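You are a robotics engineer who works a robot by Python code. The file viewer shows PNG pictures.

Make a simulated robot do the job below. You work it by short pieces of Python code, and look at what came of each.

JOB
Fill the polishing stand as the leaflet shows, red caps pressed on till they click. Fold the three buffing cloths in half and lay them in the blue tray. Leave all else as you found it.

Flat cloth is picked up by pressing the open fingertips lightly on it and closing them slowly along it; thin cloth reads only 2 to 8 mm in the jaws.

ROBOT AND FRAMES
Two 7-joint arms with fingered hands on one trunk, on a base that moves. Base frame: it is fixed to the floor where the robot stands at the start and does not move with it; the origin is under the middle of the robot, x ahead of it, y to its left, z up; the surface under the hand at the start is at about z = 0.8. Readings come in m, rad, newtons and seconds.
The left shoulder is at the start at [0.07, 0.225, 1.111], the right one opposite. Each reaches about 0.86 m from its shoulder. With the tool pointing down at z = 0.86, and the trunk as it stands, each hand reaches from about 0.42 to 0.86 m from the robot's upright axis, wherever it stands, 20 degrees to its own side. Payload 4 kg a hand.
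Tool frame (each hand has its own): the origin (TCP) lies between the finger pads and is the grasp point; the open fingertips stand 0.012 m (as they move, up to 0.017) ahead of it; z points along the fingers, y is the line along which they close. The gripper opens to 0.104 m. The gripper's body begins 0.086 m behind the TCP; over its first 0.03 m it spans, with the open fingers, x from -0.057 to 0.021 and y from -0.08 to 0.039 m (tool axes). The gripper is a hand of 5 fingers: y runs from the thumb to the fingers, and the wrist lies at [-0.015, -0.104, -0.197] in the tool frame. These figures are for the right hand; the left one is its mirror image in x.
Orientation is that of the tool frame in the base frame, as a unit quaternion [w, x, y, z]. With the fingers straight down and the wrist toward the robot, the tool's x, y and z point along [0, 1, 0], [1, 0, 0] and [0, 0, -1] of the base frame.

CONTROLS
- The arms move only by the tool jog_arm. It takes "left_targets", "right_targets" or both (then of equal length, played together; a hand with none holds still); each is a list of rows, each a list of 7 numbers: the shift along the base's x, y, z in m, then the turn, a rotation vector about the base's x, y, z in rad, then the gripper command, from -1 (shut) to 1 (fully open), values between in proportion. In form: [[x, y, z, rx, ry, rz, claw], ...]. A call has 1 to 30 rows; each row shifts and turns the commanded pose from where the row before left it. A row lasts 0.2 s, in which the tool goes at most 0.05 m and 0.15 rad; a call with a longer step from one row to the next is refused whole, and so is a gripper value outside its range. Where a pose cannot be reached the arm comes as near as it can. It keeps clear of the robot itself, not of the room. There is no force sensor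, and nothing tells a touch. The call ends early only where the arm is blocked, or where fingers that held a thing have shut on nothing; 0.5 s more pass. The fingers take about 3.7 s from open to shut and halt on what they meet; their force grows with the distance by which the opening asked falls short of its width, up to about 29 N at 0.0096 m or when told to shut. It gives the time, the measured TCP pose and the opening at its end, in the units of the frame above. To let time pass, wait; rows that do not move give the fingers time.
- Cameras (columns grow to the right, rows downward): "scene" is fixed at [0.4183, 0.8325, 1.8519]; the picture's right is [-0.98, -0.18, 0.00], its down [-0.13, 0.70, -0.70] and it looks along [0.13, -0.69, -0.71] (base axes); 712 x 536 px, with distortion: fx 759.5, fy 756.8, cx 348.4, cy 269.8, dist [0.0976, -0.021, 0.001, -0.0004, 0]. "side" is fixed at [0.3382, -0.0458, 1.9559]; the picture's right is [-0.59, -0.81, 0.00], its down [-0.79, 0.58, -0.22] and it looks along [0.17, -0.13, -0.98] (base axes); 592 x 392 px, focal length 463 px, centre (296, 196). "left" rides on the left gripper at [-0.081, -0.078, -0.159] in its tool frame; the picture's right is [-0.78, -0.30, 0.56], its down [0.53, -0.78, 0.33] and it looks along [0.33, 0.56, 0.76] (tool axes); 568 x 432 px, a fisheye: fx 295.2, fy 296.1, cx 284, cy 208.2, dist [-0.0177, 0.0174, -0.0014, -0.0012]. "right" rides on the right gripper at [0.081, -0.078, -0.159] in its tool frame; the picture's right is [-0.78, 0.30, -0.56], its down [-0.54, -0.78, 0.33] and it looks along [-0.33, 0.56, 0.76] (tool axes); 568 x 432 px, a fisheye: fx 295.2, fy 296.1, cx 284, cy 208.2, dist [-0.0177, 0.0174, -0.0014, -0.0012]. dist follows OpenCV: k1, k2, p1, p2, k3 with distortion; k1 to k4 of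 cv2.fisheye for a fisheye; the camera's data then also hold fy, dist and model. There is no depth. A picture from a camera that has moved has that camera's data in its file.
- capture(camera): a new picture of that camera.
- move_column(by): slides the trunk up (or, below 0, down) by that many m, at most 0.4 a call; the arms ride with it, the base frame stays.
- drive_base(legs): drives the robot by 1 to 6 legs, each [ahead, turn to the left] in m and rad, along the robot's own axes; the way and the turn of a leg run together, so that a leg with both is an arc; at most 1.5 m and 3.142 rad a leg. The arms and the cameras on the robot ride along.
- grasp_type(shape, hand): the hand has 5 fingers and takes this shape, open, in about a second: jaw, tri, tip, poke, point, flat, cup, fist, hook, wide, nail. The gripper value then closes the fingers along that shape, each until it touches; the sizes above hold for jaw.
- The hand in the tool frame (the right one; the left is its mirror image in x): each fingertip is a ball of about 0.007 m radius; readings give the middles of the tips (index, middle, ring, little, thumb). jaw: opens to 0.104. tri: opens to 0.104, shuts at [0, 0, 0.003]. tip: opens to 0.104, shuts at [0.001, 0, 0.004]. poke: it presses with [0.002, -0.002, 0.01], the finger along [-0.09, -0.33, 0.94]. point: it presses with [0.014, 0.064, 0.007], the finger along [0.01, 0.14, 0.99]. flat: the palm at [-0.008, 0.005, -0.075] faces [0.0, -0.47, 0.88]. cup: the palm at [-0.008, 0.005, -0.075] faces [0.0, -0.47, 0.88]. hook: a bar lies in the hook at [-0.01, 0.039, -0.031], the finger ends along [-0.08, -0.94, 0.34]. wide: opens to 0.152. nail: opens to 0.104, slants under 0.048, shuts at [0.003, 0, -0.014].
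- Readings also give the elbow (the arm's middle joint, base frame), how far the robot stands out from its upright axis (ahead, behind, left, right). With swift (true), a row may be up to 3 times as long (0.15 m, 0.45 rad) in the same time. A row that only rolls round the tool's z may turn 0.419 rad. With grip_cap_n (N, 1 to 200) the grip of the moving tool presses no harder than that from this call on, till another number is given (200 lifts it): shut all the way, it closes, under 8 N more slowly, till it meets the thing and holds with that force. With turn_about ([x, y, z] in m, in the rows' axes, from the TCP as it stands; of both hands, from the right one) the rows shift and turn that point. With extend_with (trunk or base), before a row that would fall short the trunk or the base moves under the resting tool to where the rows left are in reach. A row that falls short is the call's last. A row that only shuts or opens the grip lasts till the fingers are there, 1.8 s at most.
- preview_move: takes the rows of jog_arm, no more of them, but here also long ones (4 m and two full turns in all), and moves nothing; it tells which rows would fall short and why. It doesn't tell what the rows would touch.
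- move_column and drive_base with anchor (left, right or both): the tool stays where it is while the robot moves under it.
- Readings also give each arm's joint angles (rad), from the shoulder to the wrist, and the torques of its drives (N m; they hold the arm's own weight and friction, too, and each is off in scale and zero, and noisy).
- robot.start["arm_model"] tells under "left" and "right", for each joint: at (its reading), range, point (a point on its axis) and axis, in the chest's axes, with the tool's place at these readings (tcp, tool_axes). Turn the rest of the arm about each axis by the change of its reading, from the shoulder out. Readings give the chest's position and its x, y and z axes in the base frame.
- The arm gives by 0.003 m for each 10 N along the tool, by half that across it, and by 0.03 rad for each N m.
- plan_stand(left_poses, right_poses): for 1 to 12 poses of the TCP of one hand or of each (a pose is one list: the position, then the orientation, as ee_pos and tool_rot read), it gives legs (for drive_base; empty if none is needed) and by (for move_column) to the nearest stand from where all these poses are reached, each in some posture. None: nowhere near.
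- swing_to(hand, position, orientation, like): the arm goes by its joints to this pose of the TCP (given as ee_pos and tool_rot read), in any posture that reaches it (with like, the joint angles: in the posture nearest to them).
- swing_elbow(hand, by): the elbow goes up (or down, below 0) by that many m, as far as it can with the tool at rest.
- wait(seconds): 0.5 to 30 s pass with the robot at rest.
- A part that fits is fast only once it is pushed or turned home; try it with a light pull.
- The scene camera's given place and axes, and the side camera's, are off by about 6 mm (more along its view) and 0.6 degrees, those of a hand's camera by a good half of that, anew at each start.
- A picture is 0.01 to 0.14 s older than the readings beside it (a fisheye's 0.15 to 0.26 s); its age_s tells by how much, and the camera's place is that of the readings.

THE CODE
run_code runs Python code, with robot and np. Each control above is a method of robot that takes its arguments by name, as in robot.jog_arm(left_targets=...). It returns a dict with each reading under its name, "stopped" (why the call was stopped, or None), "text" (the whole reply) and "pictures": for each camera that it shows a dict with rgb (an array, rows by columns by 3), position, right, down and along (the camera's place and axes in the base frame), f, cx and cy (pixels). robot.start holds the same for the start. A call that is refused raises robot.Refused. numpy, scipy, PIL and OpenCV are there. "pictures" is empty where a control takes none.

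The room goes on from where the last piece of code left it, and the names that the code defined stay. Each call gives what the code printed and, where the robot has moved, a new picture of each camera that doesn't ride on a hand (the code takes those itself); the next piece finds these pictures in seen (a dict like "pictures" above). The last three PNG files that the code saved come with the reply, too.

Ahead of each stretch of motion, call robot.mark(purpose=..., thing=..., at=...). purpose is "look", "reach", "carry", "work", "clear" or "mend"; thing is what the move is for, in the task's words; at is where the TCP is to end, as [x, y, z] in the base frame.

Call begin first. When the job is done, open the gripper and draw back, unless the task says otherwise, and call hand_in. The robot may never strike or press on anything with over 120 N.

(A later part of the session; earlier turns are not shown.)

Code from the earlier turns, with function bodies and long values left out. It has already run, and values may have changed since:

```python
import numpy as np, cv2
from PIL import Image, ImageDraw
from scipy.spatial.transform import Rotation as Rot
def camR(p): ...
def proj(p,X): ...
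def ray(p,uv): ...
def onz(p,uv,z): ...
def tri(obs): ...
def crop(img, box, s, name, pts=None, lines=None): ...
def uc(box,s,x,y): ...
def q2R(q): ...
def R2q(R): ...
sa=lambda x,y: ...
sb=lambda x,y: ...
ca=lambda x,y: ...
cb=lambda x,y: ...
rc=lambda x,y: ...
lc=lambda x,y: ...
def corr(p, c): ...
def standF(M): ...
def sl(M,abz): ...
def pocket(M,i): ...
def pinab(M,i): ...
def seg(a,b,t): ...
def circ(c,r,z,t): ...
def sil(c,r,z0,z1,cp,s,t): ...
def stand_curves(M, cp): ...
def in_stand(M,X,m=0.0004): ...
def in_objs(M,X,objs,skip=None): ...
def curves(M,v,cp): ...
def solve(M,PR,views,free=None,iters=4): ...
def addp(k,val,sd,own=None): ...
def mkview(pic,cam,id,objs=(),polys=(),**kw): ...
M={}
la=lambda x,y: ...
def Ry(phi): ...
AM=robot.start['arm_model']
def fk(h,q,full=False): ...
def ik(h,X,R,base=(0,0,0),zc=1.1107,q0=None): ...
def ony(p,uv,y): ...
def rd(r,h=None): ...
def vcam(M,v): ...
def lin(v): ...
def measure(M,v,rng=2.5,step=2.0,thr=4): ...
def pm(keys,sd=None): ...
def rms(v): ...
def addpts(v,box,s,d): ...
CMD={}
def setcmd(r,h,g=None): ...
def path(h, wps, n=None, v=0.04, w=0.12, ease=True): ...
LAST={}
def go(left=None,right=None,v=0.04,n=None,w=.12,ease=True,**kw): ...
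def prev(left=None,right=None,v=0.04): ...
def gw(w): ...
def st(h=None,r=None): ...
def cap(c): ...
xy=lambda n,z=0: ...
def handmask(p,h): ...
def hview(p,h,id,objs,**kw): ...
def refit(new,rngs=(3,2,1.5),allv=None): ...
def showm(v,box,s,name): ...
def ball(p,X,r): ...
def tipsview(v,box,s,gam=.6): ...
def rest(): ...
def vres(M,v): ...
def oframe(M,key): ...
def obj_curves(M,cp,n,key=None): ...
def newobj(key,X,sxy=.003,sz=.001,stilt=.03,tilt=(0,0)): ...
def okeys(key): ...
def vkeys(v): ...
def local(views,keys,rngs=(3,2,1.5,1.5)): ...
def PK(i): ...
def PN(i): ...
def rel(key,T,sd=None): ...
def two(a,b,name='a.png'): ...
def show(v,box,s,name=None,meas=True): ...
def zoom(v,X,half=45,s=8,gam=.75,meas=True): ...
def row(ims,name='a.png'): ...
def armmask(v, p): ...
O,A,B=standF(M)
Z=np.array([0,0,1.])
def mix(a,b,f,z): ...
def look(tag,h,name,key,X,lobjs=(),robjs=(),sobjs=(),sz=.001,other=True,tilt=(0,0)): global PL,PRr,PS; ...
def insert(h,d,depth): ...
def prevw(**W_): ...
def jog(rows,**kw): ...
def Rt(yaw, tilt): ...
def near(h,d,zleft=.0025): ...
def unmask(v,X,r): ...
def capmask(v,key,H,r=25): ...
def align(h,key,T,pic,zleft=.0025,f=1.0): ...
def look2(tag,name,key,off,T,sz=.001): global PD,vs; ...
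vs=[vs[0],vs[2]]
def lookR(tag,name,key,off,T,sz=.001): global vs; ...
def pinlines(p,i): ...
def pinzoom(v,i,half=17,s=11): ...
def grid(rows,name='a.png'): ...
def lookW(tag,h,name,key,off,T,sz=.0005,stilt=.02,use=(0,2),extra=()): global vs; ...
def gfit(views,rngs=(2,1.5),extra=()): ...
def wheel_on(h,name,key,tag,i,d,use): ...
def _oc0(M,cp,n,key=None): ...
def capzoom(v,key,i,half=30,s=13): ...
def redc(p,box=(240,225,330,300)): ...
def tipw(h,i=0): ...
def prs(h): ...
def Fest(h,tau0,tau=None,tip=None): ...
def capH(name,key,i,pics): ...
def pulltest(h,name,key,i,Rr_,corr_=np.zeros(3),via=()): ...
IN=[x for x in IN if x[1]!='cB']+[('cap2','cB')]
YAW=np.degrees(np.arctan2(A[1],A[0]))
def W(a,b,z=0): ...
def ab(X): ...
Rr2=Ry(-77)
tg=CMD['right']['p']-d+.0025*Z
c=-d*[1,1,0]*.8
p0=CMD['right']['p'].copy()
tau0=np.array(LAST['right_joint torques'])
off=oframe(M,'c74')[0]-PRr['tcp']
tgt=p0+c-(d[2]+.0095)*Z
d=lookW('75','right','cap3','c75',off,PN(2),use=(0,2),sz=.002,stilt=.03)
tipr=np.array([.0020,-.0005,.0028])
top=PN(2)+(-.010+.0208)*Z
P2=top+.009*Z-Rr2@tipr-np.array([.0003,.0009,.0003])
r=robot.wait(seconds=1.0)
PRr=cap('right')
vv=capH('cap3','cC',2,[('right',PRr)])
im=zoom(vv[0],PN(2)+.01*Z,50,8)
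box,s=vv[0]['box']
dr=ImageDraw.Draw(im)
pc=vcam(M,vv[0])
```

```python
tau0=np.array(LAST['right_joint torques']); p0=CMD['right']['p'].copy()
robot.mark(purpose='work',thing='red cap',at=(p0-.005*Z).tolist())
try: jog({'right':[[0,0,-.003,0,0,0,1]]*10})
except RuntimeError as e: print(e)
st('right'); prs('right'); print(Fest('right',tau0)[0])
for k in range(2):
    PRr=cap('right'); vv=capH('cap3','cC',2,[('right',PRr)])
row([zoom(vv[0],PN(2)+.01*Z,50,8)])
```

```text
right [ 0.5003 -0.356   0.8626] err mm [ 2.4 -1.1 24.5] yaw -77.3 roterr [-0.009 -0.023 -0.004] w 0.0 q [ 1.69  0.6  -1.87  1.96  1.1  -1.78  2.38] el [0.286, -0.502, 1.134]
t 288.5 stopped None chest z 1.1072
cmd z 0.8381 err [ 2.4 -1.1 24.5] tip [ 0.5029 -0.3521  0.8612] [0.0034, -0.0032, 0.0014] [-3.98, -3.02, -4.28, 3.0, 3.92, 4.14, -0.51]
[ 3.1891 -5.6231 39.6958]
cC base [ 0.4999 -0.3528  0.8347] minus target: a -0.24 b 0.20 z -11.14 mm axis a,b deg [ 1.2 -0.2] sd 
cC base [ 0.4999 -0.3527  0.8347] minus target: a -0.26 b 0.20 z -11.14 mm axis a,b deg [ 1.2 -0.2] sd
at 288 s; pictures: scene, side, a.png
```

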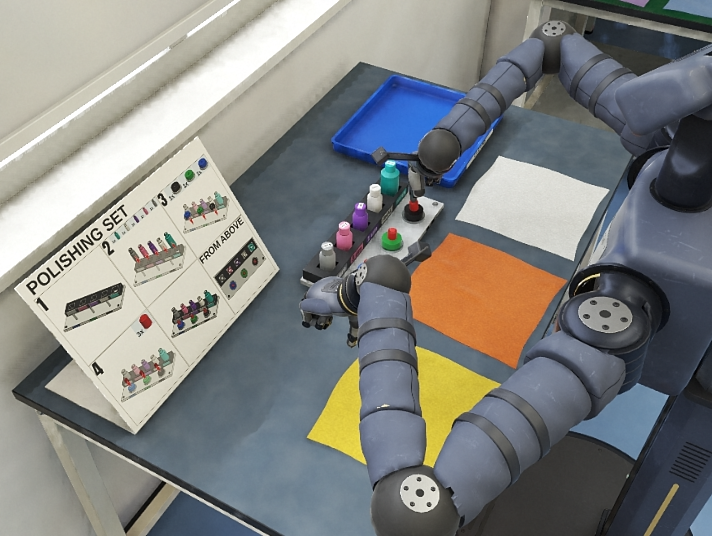

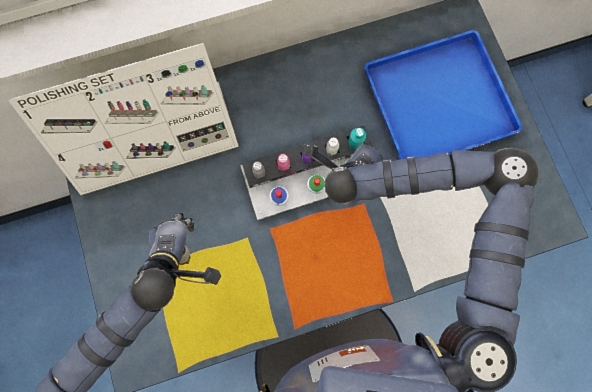

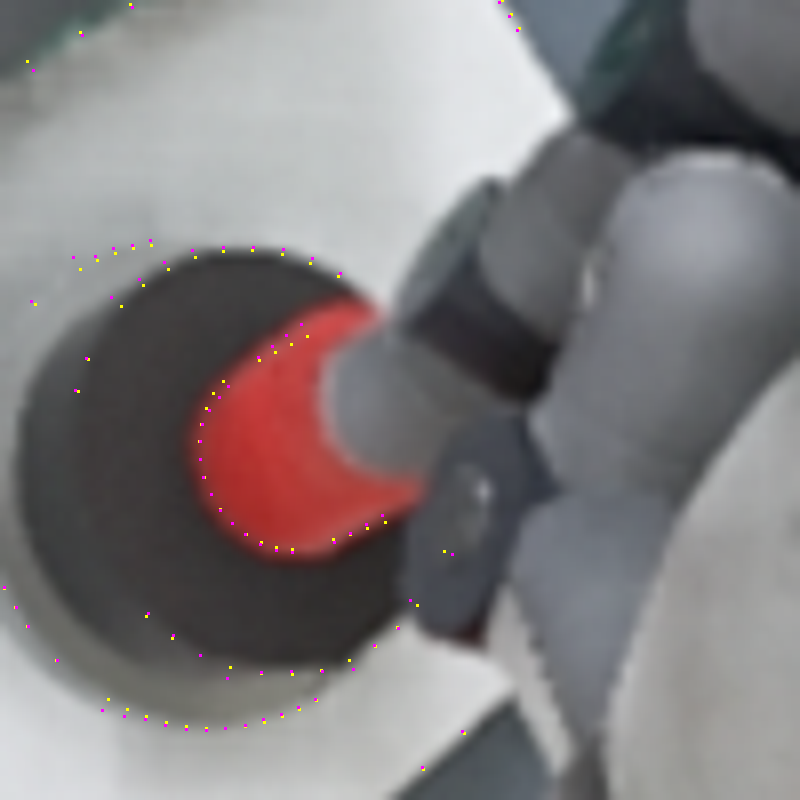

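```python
up=P2+.003*Z
tc=np.array([M['tSx'],M['tSy']]); print('teal',ab(tc),M['tbr'],M['tbh'],M['tbcr'])
for x in ([.009,.059,.003],[.012,.066,-.02],[.014,.062,-.045],[.012,.04,-.01],[.012,.05,-.03]):
    X=up+Rr2@np.array(x); print(np.round(np.linalg.norm(X[:2]-tc),3),round(X[2],3))
robot.mark(purpose='clear',thing='red cap',at=up.tolist())
go(right=[(up,Rr2,None)],v=.008); st('right')
```

```text
teal [ 0.0291 -0.1279] 0.018790021911508546 0.06602345841426678 0.01011468878182401
0.04 0.868
0.037 0.891
0.035 0.916
0.042 0.881
0.038 0.901
right [ 0.4988 -0.3541  0.8722] err mm [0.9 0.8 1.1] yaw -77.0 roterr [ 0.004  0.004 -0.001] w 0.0 q [ 1.71  0.61 -1.86  1.97  1.15 -1.8   2.36] el [0.285, -0.502, 1.143]
t 289.9 stopped None chest z 1.1104
at 290 s; pictures: scene, side
```

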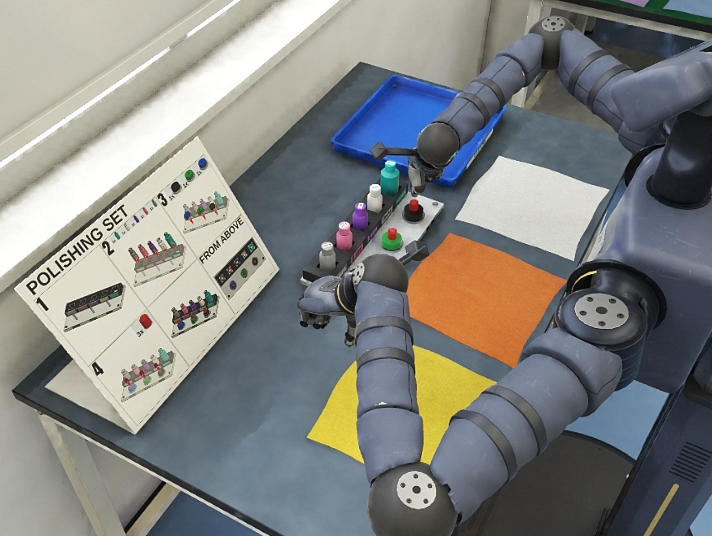

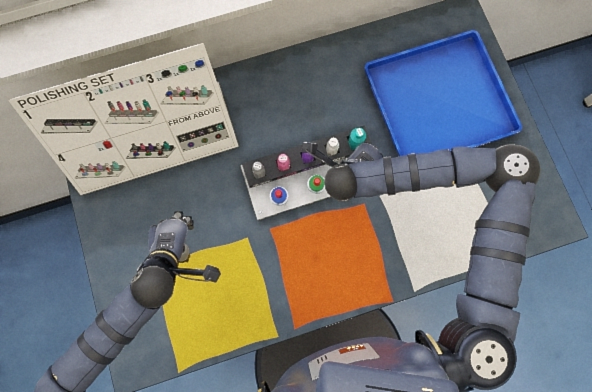

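```python
robot.mark(purpose='reach',thing='red cap',at=(PN(2)+.0045*Z).tolist())
r=robot.grasp_type(shape='tri',hand='right'); LAST.update(r); CMD['right']['g']=1.0
jog({'right':[[0,0,0,0,0,0,gw(.03)]]},grip_cap_n=200)
pulltest('right','cap3','cC',2,Rr2,corr_=np.array([-.0004,-.0008,-.0006]))
```

```text
right [ 0.5001 -0.3531  0.8501] err mm [0.6 0.4 0.4] yaw -77.0 roterr [ 0.004  0.004 -0.001] w 0.0089 q [ 1.66  0.59 -1.88  1.95  1.11 -1.77  2.38] el [0.29, -0.5, 1.131]
t 295.7 stopped None chest z 1.1105
right [ 0.5003 -0.3531  0.8533] err mm [0.8 0.4 0.1] yaw -77.0 roterr [ 0.004  0.004 -0.001] w 0.0089 q [ 1.67  0.6  -1.88  1.95  1.11 -1.78  2.38] el [0.289, -0.5, 1.132]
t 296.9 stopped None chest z 1.1105
tcp rose 3.2 mm F [-0.3701  0.2776  0.6007]
cC base [ 0.4999 -0.3528  0.8344] minus target: a -0.27 b 0.14 z -11.45 mm axis a,b deg [-0.1  0.1] sd 
cC base [ 0.4998 -0.353   0.8368] minus target: a -0.27 b -0.04 z -8.98 mm axis a,b deg [ 0.  -0.2] sd
at 297 s; pictures: scene, side, a.png
```

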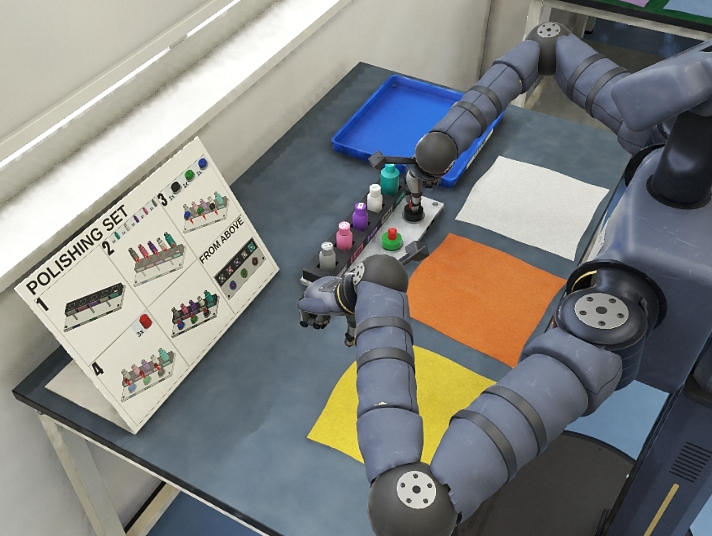

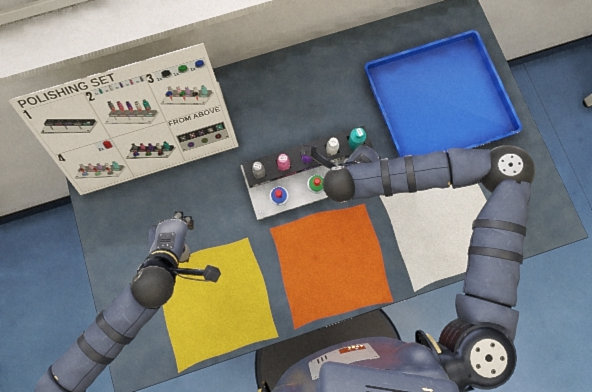

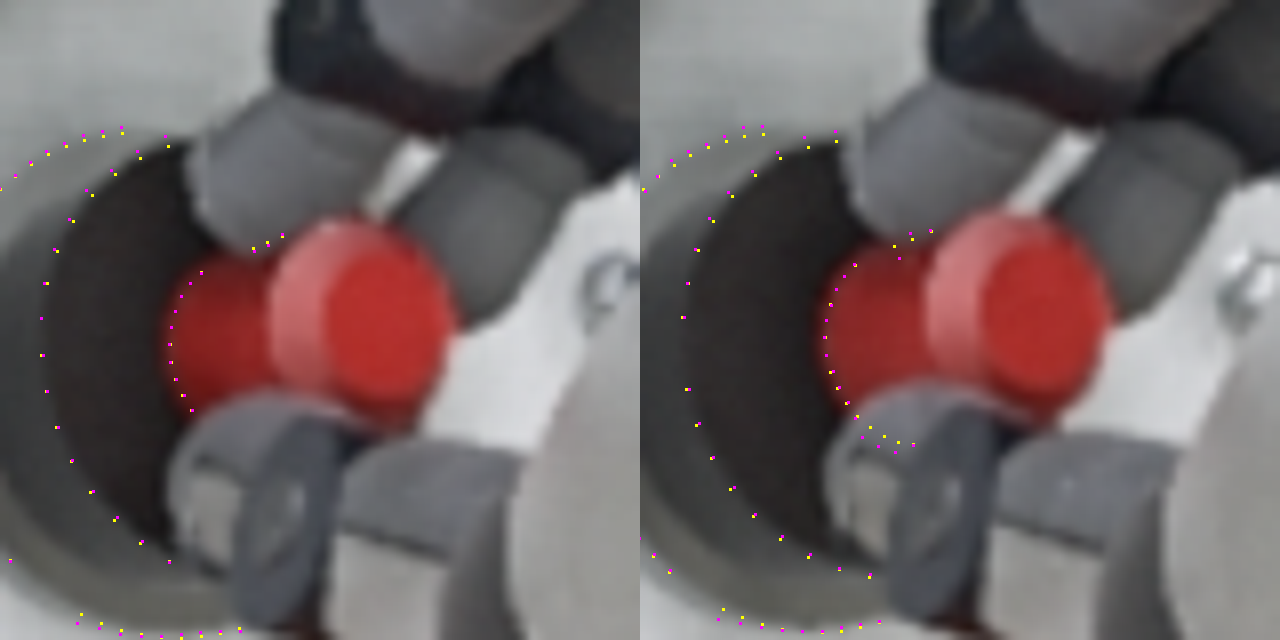

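```python
off=oframe(M,'cC')[0]-np.array(LAST['right_ee_pos'])
tg=CMD['right']['p']+.013*Z
robot.mark(purpose='mend',thing='red cap',at=tg.tolist())
go(right=[(tg,None,None)],v=.003,grip_cap_n=7)
d=lookW('76','right','cap3','c76',off,PN(2),use=(0,2),sz=.0007,stilt=.03); print(LAST['right_fingertips'],off)
row([capzoom(vs[0],'c76',2),zoom(vs[1],PN(2),18,15)])
```

```text
right [ 0.4999 -0.353   0.8667] err mm [0.4 0.5 0.5] yaw -77.0 roterr [ 0.004  0.004 -0.001] w 0.0095 q [ 1.71  0.6  -1.88  1.96  1.15 -1.78  2.37] el [0.288, -0.5, 1.142]
t 298.7 stopped None chest z 1.1082
R76_0=0.0002 R76_1=-0.0001 R76_2=-0.0001 R76_3=-0.0010 R76_4=0.0012 R76_5=-0.0012
c76 base [ 0.4995 -0.3532  0.8503] minus target: a -0.51 b -0.39 z 4.46 mm axis a,b deg [-0.8  1.9] sd [np.float64(0.27), np.float64(0.42), np.float64(0.64), np.float64(12.81), np.float64(10.67)]
[[0.0088, 0.0101, 0.0038], [-0.008, 0.0117, 0.0041], [-0.025, -0.0035, -0.066], [-0.0363, -0.0064, -0.0694], [-0.0003, -0.0134, 0.0026]] [-0.0005  0.0001 -0.0165]
at 299 s; pictures: scene, side, a.png
```

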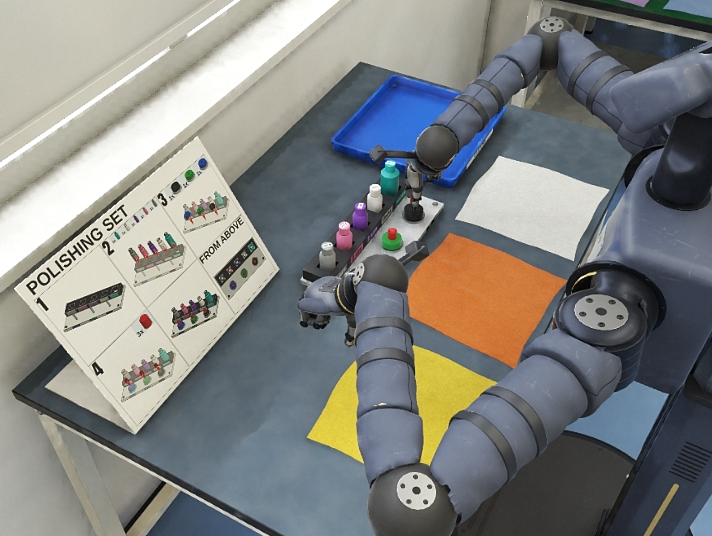

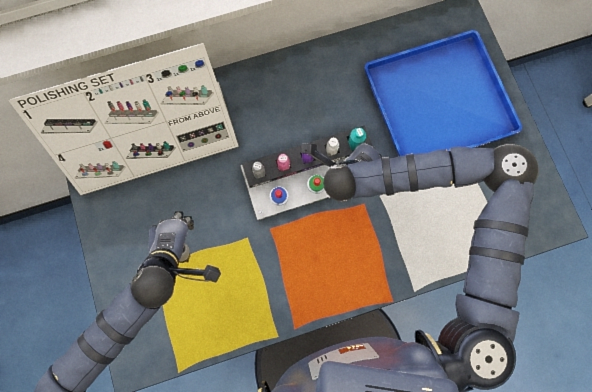

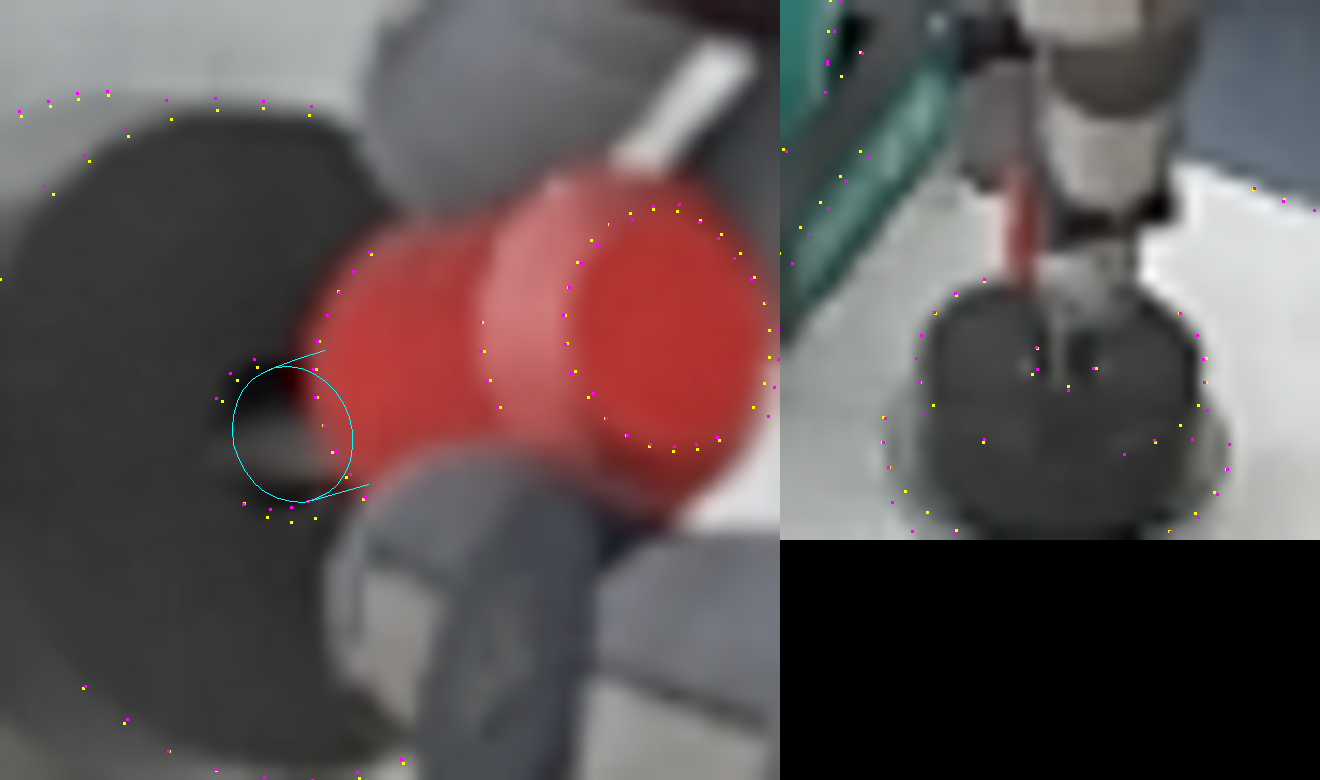

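```python
c=-d*[1,1,0]*.6
p0=CMD['right']['p'].copy(); tau0=np.array(LAST['right_joint torques']); off=oframe(M,'c76')[0]-PRr['tcp']
tgt=p0+c-(d[2]+.0098)*Z
robot.mark(purpose='mend',thing='red cap',at=tgt.tolist())
go(right=[(p0+c-.003*Z,None,None),(tgt,None,None)],v=.003)
PRr=cap('right'); st('right'); F=Fest('right',tau0)[0]; print(F)
M['cCz']=PN(2)[2]-.009-M['zt']; vv=capH('cap3','cC',2,[('right',PRr)]); im1=zoom(vv[0],PN(2)+.01*Z,50,8)
if abs(F[2])<3 and oframe(M,'cC')[0][2]<PN(2)[2]-.007:
    jog({'right':[[0,0,0,0,0,0,gw(.03)]]},grip_cap_n=200)
    go(right=[(CMD['right']['p']+.008*Z,None,None),(P2,Rr2,None)],v=.008)
    r=robot.grasp_type(shape='poke',hand='right'); LAST.update(r); CMD['right']['g']=1.0
    r=robot.wait(seconds=1.0); LAST.update(r)
    st('right'); prs('right'); print(top)
    PRr=cap('right'); vv=capH('cap3','cC',2,[('right',PRr)])
row([im1,zoom(vv[0],PN(2)+.01*Z,50,8)])
```

```text
right [ 0.5006 -0.353   0.8518] err mm [ 0.7  0.4 -0.2] yaw -77.0 roterr [ 0.004  0.004 -0.001] w 0.0095 q [ 1.68  0.59 -1.89  1.95  1.12 -1.77  2.38] el [0.29, -0.499, 1.134]
t 300.2 stopped None chest z 1.1082
[-0.5118 -0.5073  0.0143]
cC base [ 0.5    -0.3531  0.8371] minus target: a -0.08 b -0.12 z -8.71 mm axis a,b deg [-0.  -0.2] sd 
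right [ 0.4984 -0.3542  0.8682] err mm [0.5 0.7 0.1] yaw -77.0 roterr [ 0.004  0.004 -0.001] w 0.0 q [ 1.71  0.6  -1.87  1.97  1.15 -1.79  2.37] el [0.286, -0.502, 1.141]
t 305.3 stopped None chest z 1.1082
cmd z 0.8681 err [0.5 0.7 0.1] tip [ 0.5003 -0.3548  0.8659] [0.0017, 0.001, 0.0023] [13.88, -0.48, 6.16, -0.12, -0.59, -0.57, 0.02]
[ 0.5001 -0.353   0.8566]
cC base [ 0.5    -0.353   0.8356] minus target: a -0.09 b 0.02 z -10.24 mm axis a,b deg [-0.2  0.1] sd
at 305 s; pictures: scene, side, a.png
```

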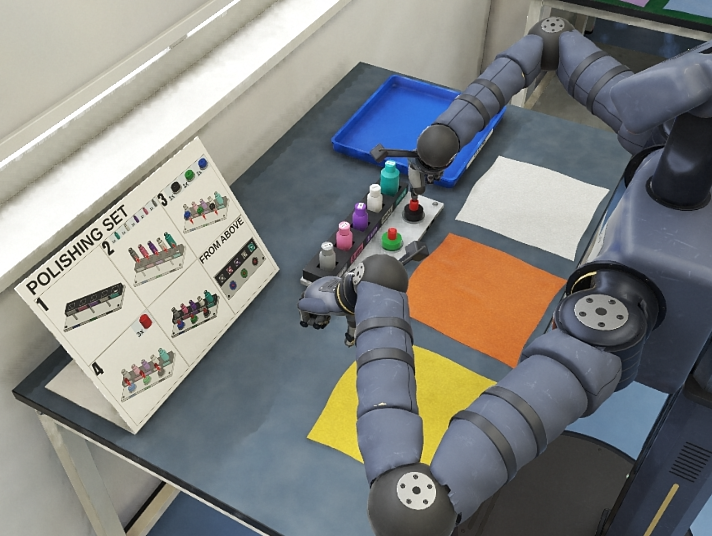

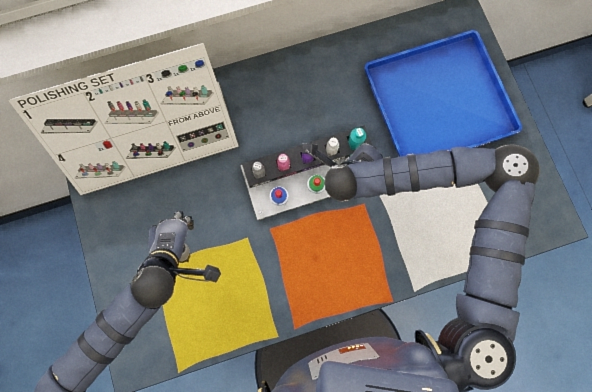

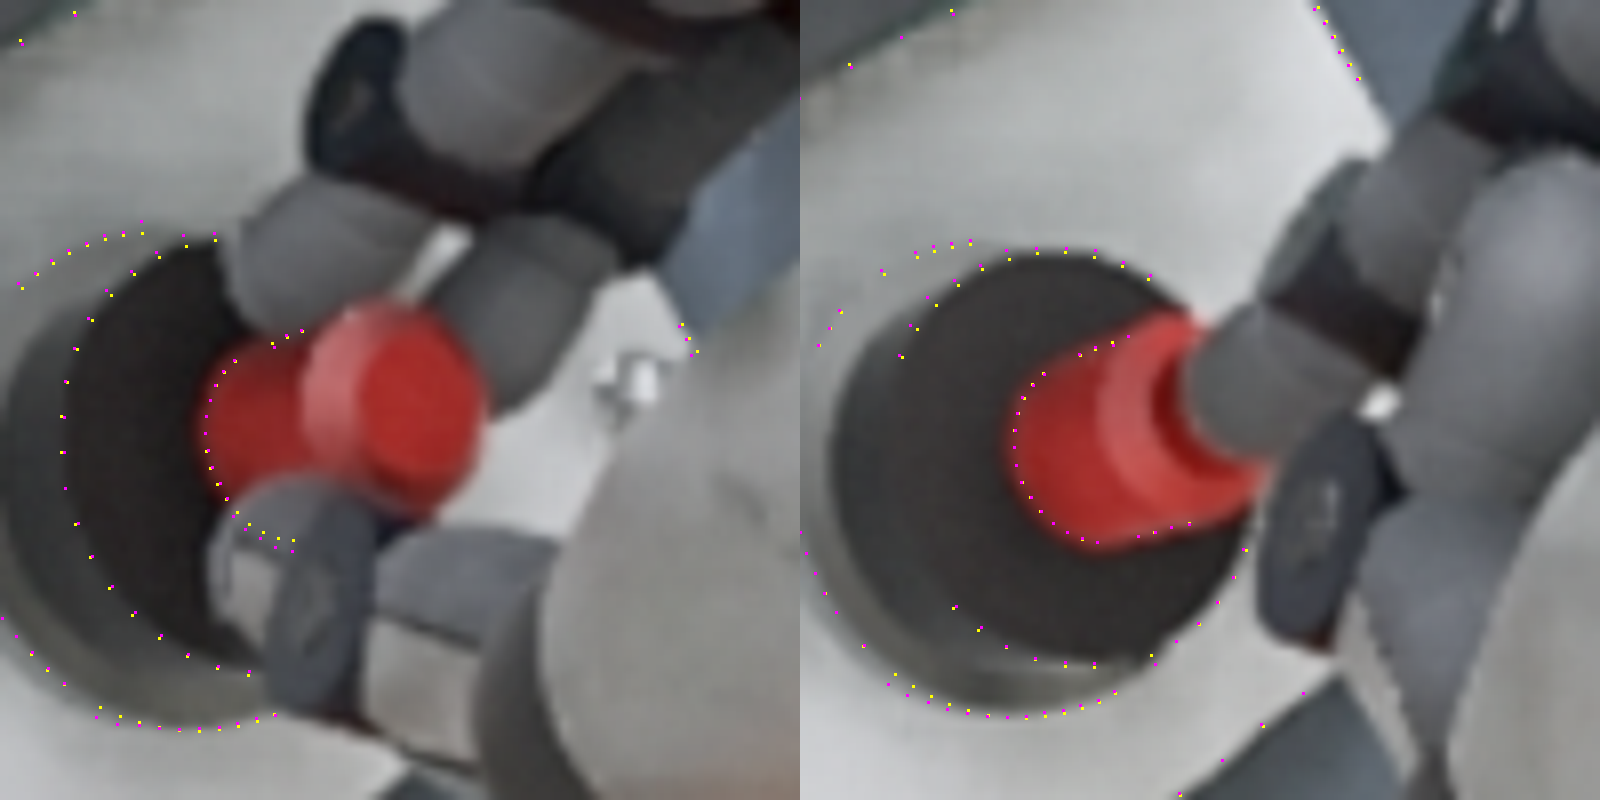

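```python
tau0=np.array(LAST['right_joint torques']); p0=CMD['right']['p'].copy()
robot.mark(purpose='work',thing='red cap',at=(p0-.005*Z).tolist())
jog({'right':[[-.0002,.0001,-.003,0,0,0,1]]*9})
st('right'); prs('right'); print(Fest('right',tau0)[0])
PRr=cap('right'); vv=capH('cap3','cC',2,[('right',PRr)])
robot.mark(purpose='reach',thing='red cap',at=(PN(2)+.0045*Z).tolist())
go(right=[(P2+.002*Z,Rr2,None)],v=.008)
r=robot.grasp_type(shape='tri',hand='right'); LAST.update(r); CMD['right']['g']=1.0
jog({'right':[[0,0,0,0,0,0,gw(.03)]]},grip_cap_n=200)
pulltest('right','cap3','cC',2,Rr2,corr_=np.array([-.0004,-.0008,-.0006]))
```

```text
right [ 0.4993 -0.3557  0.8635] err mm [ 3.2 -1.7 22.4] yaw -77.4 roterr [-0.011 -0.029 -0.006] w 0.0 q [ 1.69  0.6  -1.87  1.97  1.1  -1.79  2.39] el [0.286, -0.502, 1.135]
t 307.4 stopped None chest z 1.1085
cmd z 0.8411 err [ 3.2 -1.7 22.4] tip [ 0.5024 -0.3529  0.8616] [0.0036, -0.0021, 0.002] [-3.65, -2.87, -4.01, 3.81, 4.25, 3.91, -0.69]
[ 6.075  -6.0361 37.5534]
cC base [ 0.5002 -0.3529  0.8347] minus target: a 0.06 b 0.14 z -11.13 mm axis a,b deg [ 1.4 -0.2] sd 
right [ 0.5005 -0.3528  0.8494] err mm [ 0.7  0.9 -0.3] yaw -77.0 roterr [ 0.004  0.004 -0.001] w 0.0076 q [ 1.67  0.59 -1.89  1.95  1.11 -1.77  2.38] el [0.29, -0.499, 1.132]
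t 314.6 stopped None chest z 1.1091
right [ 0.5006 -0.3525  0.8517] err mm [ 0.8  1.2 -1.5] yaw -77.0 roterr [ 0.004  0.004 -0.001] w 0.007 q [ 1.68  0.59 -1.88  1.95  1.12 -1.77  2.38] el [0.29, -0.499, 1.133]
t 315.8 stopped None chest z 1.1091
tcp rose 2.3 mm F [-0.5133 -0.9021 -4.2904]
cC base [ 0.5    -0.3529  0.8349] minus target: a -0.13 b 0.09 z -10.89 mm axis a,b deg [-0.1  0. ] sd 
cC base [ 0.4999 -0.3528  0.8346] minus target: a -0.25 b 0.11 z -11.17 mm axis a,b deg [-0.4  0.1] sd
at 316 s; pictures: scene, side, a.png
```

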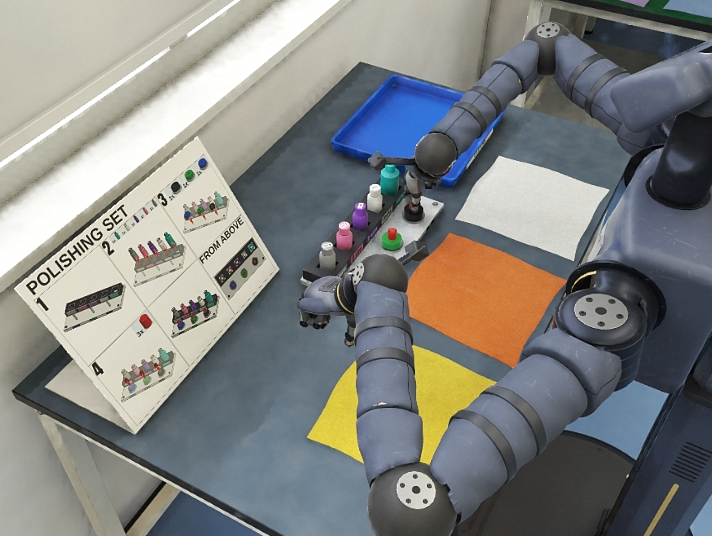

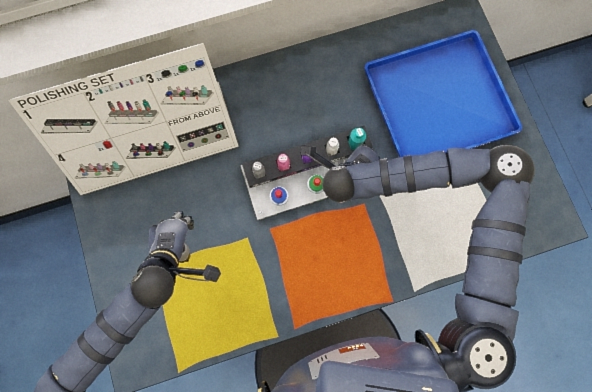

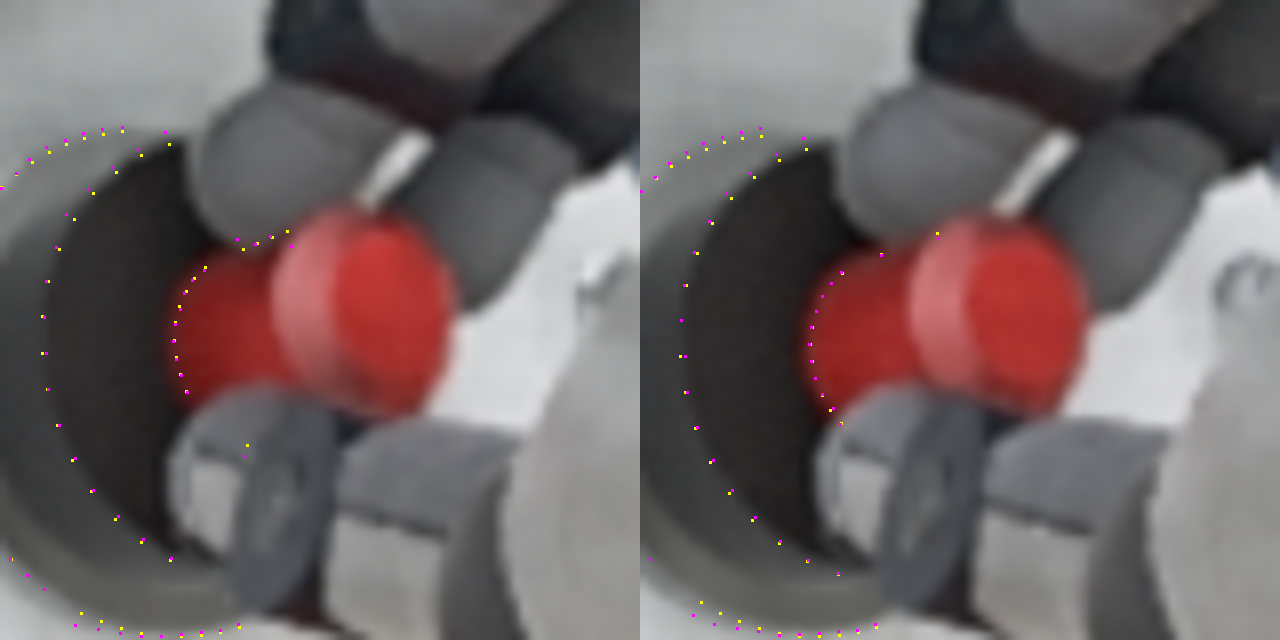

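```python
IN=IN+[('cap3','cC')]
def ccam(p,cam): return corr(p,[M[f'{cam}{i}'] for i in range(6)])
def ortho(p,a0,a1,b0,b1,z,s=1200):
    H_=int((a1-a0)*s); W_=int((b1-b0)*s)
    aa,bb=np.meshgrid(a1-(np.arange(H_)+.5)/s,b1-(np.arange(W_)+.5)/s,indexing='ij')
    X=O[None]*[1,1,0]+aa.reshape(-1,1)*A+bb.reshape(-1,1)*B+z*Z
    u=proj(p,X).reshape(H_,W_,2).astype(np.float32)
    return cv2.remap(p['rgb'],u[...,0],u[...,1],cv2.INTER_CUBIC)
def ogrid(img,a0,a1,b0,b1,s=1200,step=.05,name=None,pts=()):
    im=Image.fromarray(img); dr=ImageDraw.Draw(im)
    for a in np.arange(np.ceil(a0/step)*step,a1,step):
        y=(a1-a)*s; dr.text((2,y-10),'%.2f'%a,fill=(255,0,255))
        for b in np.arange(np.ceil(b0/step)*step,b1,step):
            x=(b1-b)*s; dr.line([x-3,y,x+3,y],fill=(255,0,255)); dr.line([x,y-3,x,y+3],fill=(255,0,255))
    for b in np.arange(np.ceil(b0/step)*step,b1,step): dr.text(((b1-b)*s-12,2),'%.2f'%b,fill=(255,0,255))
    for a,b in pts:
        x,y=(b1-b)*s,(a1-a)*s; dr.ellipse([x-3,y-3,x+3,y+3],outline=(0,255,0))
    if name: im.save(name)
    return im
bx=(-.42,.28,-.62,.52)
PS=cap('scene'); PD=cap('side')
ogrid(ortho(ccam(PD,'side'),*bx,.802),*bx,name='a.png'); ogrid(ortho(ccam(PS,'scene'),*bx,.802),*bx,name='b.png')
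P0=robot.start['pictures']; print(P0.keys())
ogrid(ortho(ccam(P0['side'],'side'),*bx,.802),*bx,name='c.png')
```

```text
dict_keys(['scene', 'right', 'left', 'side'])
at 316 s; pictures: a.png, b.png, c.png
```

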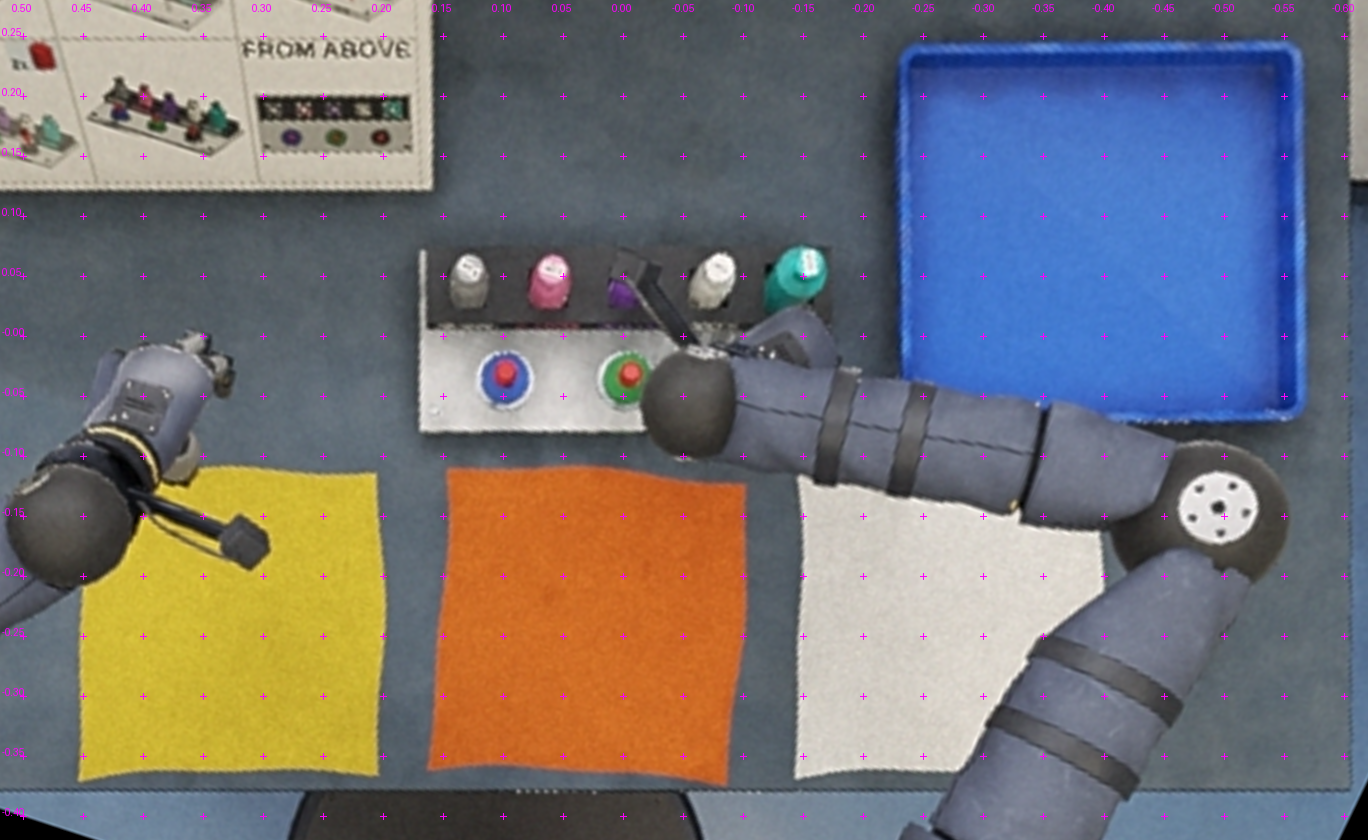

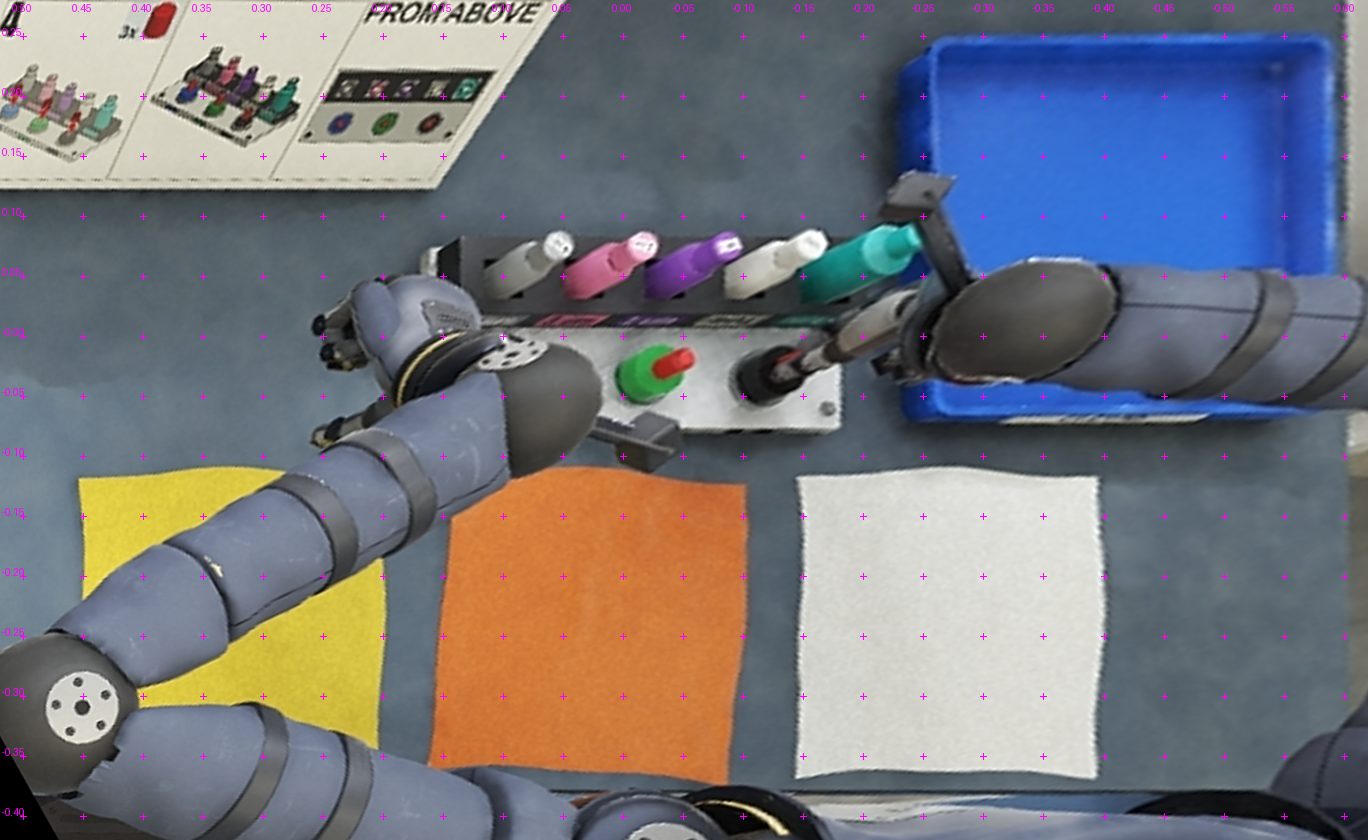

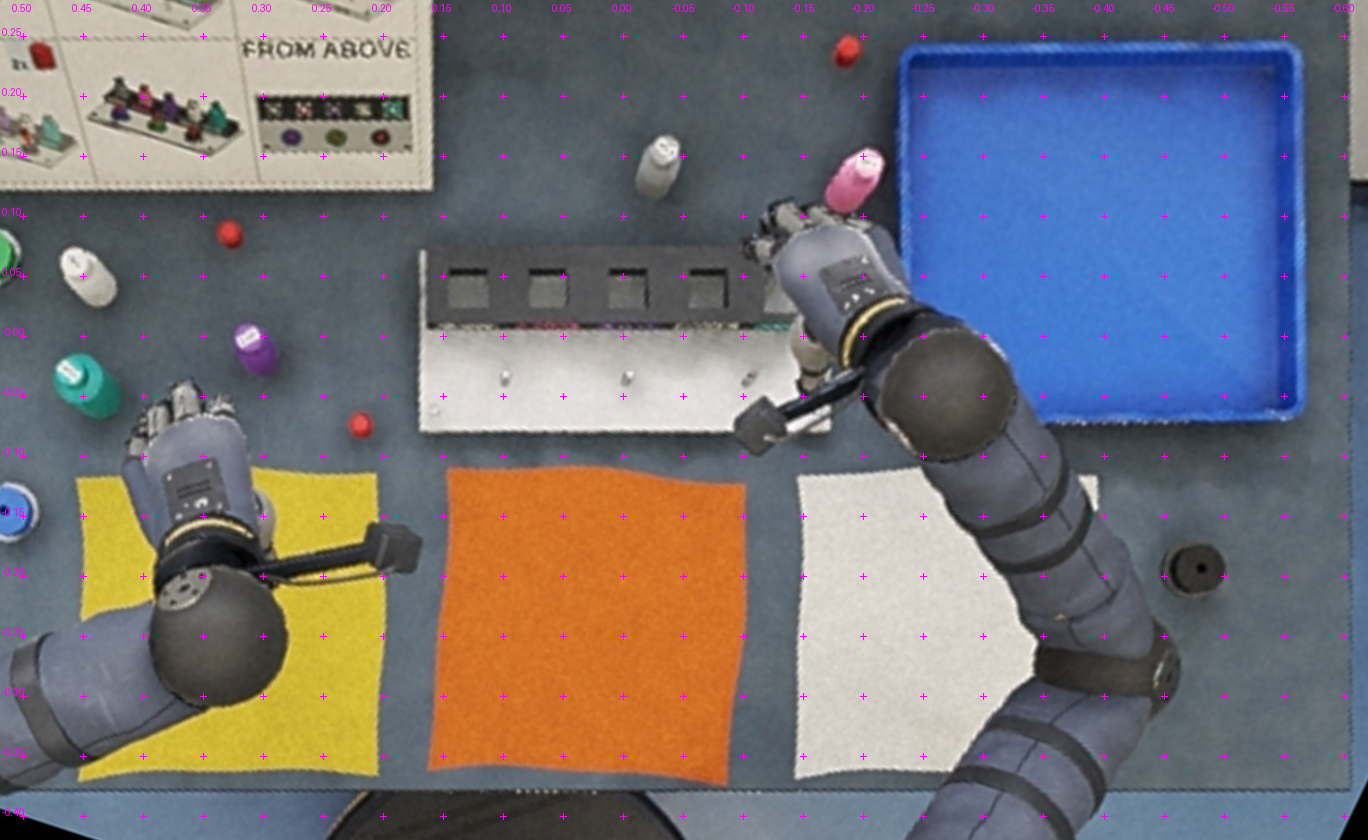

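```python
CL={'yellow':dict(FL=(-.118,.455),FR=(-.115,.206),NL=(-.370,.454),NR=(-.366,.205)),
    'orange':dict(FL=(-.111,.1475),FR=(-.124,-.102),NL=(-.360,.1625),NR=(-.374,-.086)),
    'white':dict(FL=(-.1175,-.144),FR=(-.1175,-.395),NL=(-.368,-.1425),NR=(-.368,-.393))}
def Rh(h,dl=12,pitch=0,rot=0):
    sg=-1 if h=='left' else 1
    Bv=Rot.from_euler('z',rot,degrees=True).apply(B)
    return Rot.from_rotvec(-np.radians(pitch)*Bv).as_matrix()@Ry(YAW+rot+sg*dl)
def pair(a,b,z,dl=12,pitch=0,rot=0,hw=.1):
    t=np.radians(rot); return {h:(W(a-s*hw*np.sin(t),b+s*hw*np.cos(t),z),Rh(h,dl,pitch,rot)) for h,s in(('left',1),('right',-1))}
Q0={'left':[1.45,1.0,-1.36,2.0,1.14,-1.1,.5],'right':[1.45,1.0,-1.36,2.0,1.14,-1.1,.5]}
def chk(P,base,zc=1.11):
    bw=W(base[0],base[1]); out=[]
    for h,(X,R) in P.items():
        q,e,el=ik(h,X,R,base=(bw[0],bw[1],YAW+base[2]),zc=zc,q0=Q0[h]); lo,hi=np.array(AM[h]['range']).T
        out.append((round(e*1e3,1),round(float(min((q-lo).min(),(hi-q).min())),2),round(q[3],2)))
    return out
for nm,(a,b) in dict(yellow=(-.242,.328),orange=(-.241,.028),white=(-.241,-.271)).items():
    for base in {'yellow':[(-.70,.1,20),(-.68,.05,25),(-.66,0,30),(-.63,-.1,40),(-.72,.15,10),(-.72,.1,0)],'orange':[(-.70,0,0),(-.66,-.1,10),(-.63,-.1,15),(-.72,-.1,0)],'white':[(-.7,-.15,-10),(-.66,-.1,-20),(-.63,-.1,-20),(-.72,-.1,0)]}[nm]:
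        print(nm,base,chk(pair(a,b,.81),base),chk(pair(a,b,.98),base))
for base in [(-.58,-.15,-10),(-.58,-.1,-12),(-.6,-.1,-15),(-.63,-.1,-15),(-.66,-.1,-15),(-.58,-.25,-5)]:
    print('tray',base,[chk(pair(a,-.392,z,pitch=p),base) for a,z,p in((.19,.94,20),(.10,.94,20),(.08,.83,25))])
```

```text
yellow (-0.7, 0.1, 20) [(np.float64(0.0), 0.61, np.float64(1.9)), (np.float64(0.0), 0.44, np.float64(2.05))] [(np.float64(0.0), 0.58, np.float64(1.93)), (np.float64(0.0), 0.44, np.float64(2.08))]
yellow (-0.68, 0.05, 25) [(np.float64(0.0), 0.7, np.float64(1.82)), (np.float64(0.0), 0.41, np.float64(2.01))] [(np.float64(0.0), 0.67, np.float64(1.85)), (np.float64(0.0), 0.48, np.float64(2.04))]
yellow (-0.66, 0, 30) [(np.float64(0.0), 0.81, np.float64(1.71)), (np.float64(0.0), 0.4, np.float64(1.94))] [(np.float64(0.0), 0.78, np.float64(1.74)), (np.float64(0.0), 0.5, np.float64(1.97))]
yellow (-0.63, -0.1, 40) [(np.float64(0.0), 1.07, np.float64(1.35)), (np.float64(0.0), 0.39, np.float64(1.75))] [(np.float64(0.0), 0.8, np.float64(1.38)), (np.float64(0.0), 0.46, np.float64(1.78))]
yellow (-0.72, 0.15, 10) [(np.float64(0.0), 0.49, np.float64(2.03)), (np.float64(0.0), 0.51, np.float64(1.99))] [(np.float64(0.0), 0.46, np.float64(2.06)), (np.float64(0.0), 0.5, np.float64(2.02))]
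yellow (-0.72, 0.1, 0) [(np.float64(0.0), 0.42, np.float64(2.1)), (np.float64(0.0), 0.44, np.float64(1.69))] [(np.float64(0.0), 0.38, np.float64(2.13)), (np.float64(0.0), 0.44, np.float64(1.72))]
orange (-0.7, 0, 0) [(np.float64(0.0), 0.27, np.float64(2.25)), (np.float64(0.0), 0.32, np.float64(2.19))] [(np.float64(0.0), 0.23, np.float64(2.28)), (np.float64(0.0), 0.29, np.float64(2.22))]
orange (-0.66, -0.1, 10) [(np.float64(0.0), 0.25, np.float64(2.26)), (np.float64(0.0), 0.25, np.float64(2.26))] [(np.float64(0.0), 0.22, np.float64(2.3)), (np.float64(0.0), 0.22, np.float64(2.3))]
orange (-0.63, -0.1, 15) [(np.float64(0.0), 0.22, np.float64(2.29)), (np.float64(0.0), 0.12, np.float64(2.39))] [(np.float64(0.0), 0.18, np.float64(2.33)), (np.float64(0.0), 0.08, np.float64(2.43))]
orange (-0.72, -0.1, 0) [(np.float64(0.0), 0.32, np.float64(2.19)), (np.float64(0.0), 0.56, np.float64(1.95))] [(np.float64(0.0), 0.29, np.float64(2.22)), (np.float64(0.0), 0.53, np.float64(1.98))]
white (-0.7, -0.15, -10) [(np.float64(0.0), 0.34, np.float64(2.17)), (np.float64(0.0), 0.39, np.float64(2.13))] [(np.float64(0.0), 0.31, np.float64(2.2)), (np.float64(0.0), 0.36, np.float64(2.16))]
white (-0.66, -0.1, -20) [(np.float64(0.0), 0.23, np.float64(2.29)), (np.float64(0.0), 0.42, np.float64(2.1))] [(np.float64(0.0), 0.19, np.float64(2.32)), (np.float64(0.0), 0.38, np.float64(2.13))]
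white (-0.63, -0.1, -20) [(np.float64(0.0), 0.17, np.float64(2.34)), (np.float64(0.0), 0.31, np.float64(2.2))] [(np.float64(0.0), 0.13, np.float64(2.38)), (np.float64(0.0), 0.28, np.float64(2.23))]
white (-0.72, -0.1, 0) [(np.float64(0.0), 0.57, np.float64(1.85)), (np.float64(0.0), 0.35, np.float64(2.16))] [(np.float64(0.0), 0.61, np.float64(1.88)), (np.float64(0.0), 0.32, np.float64(2.19))]
tray (-0.58, -0.15, -10) [[(np.float64(0.0), 0.45, np.float64(0.91)), (np.float64(0.0), 0.83, np.float64(0.86))], [(np.float64(0.0), 0.58, np.float64(1.38)), (np.float64(0.0), 1.09, np.float64(1.42))], [(np.float64(0.0), 0.57, np.float64(1.41)), (np.float64(0.0), 1.04, np.float64(1.48))]]
tray (-0.58, -0.1, -12) [[(np.float64(0.0), 0.32, np.float64(0.72)), (np.float64(0.0), 0.61, np.float64(0.65))], [(np.float64(0.0), 0.48, np.float64(1.25)), (np.float64(0.0), 1.16, np.float64(1.29))], [(np.float64(0.0), 0.47, np.float64(1.28)), (np.float64(0.0), 1.16, np.float64(1.35))]]
tray (-0.6, -0.1, -15) [[(np.float64(0.0), 0.37, np.float64(0.68)), (np.float64(10.8), 0.16, np.float64(0.19))], [(np.float64(0.0), 0.54, np.float64(1.23)), (np.float64(0.0), 1.0, np.float64(1.11))], [(np.float64(0.0), 0.53, np.float64(1.26)), (np.float64(0.0), 1.07, np.float64(1.19))]]
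tray (-0.63, -0.1, -15) [[(np.float64(0.2), 0.09, np.float64(0.13)), (np.float64(63.8), 0.33, np.float64(0.36))], [(np.float64(0.0), 0.51, np.float64(1.09)), (np.float64(0.0), 0.87, np.float64(0.91))], [(np.float64(0.0), 0.5, np.float64(1.13)), (np.float64(0.0), 0.96, np.float64(1.01))]]
tray (-0.66, -0.1, -15) [[(np.float64(36.6), 0.28, np.float64(0.36)), (np.float64(110.5), 0.33, np.float64(0.36))], [(np.float64(0.0), 0.45, np.float64(0.91)), (np.float64(0.0), 0.59, np.float64(0.62))], [(np.float64(0.0), 0.46, np.float64(0.98)), (np.float64(0.0), 0.74, np.float64(0.78))]]
tray (-0.58, -0.25, -5) [[(np.float64(0.0), 0.6, np.float64(1.1)), (np.float64(0.0), 0.92, np.float64(1.13))], [(np.float64(0.0), 0.75, np.float64(1.55)), (np.float64(0.0), 0.9, np.float64(1.61))], [(np.float64(0.0), 0.74, np.float64(1.58)), (np.float64(0.0), 0.86, np.float64(1.66))]]
at 316 s; pictures: none, as the robot has not moved
```

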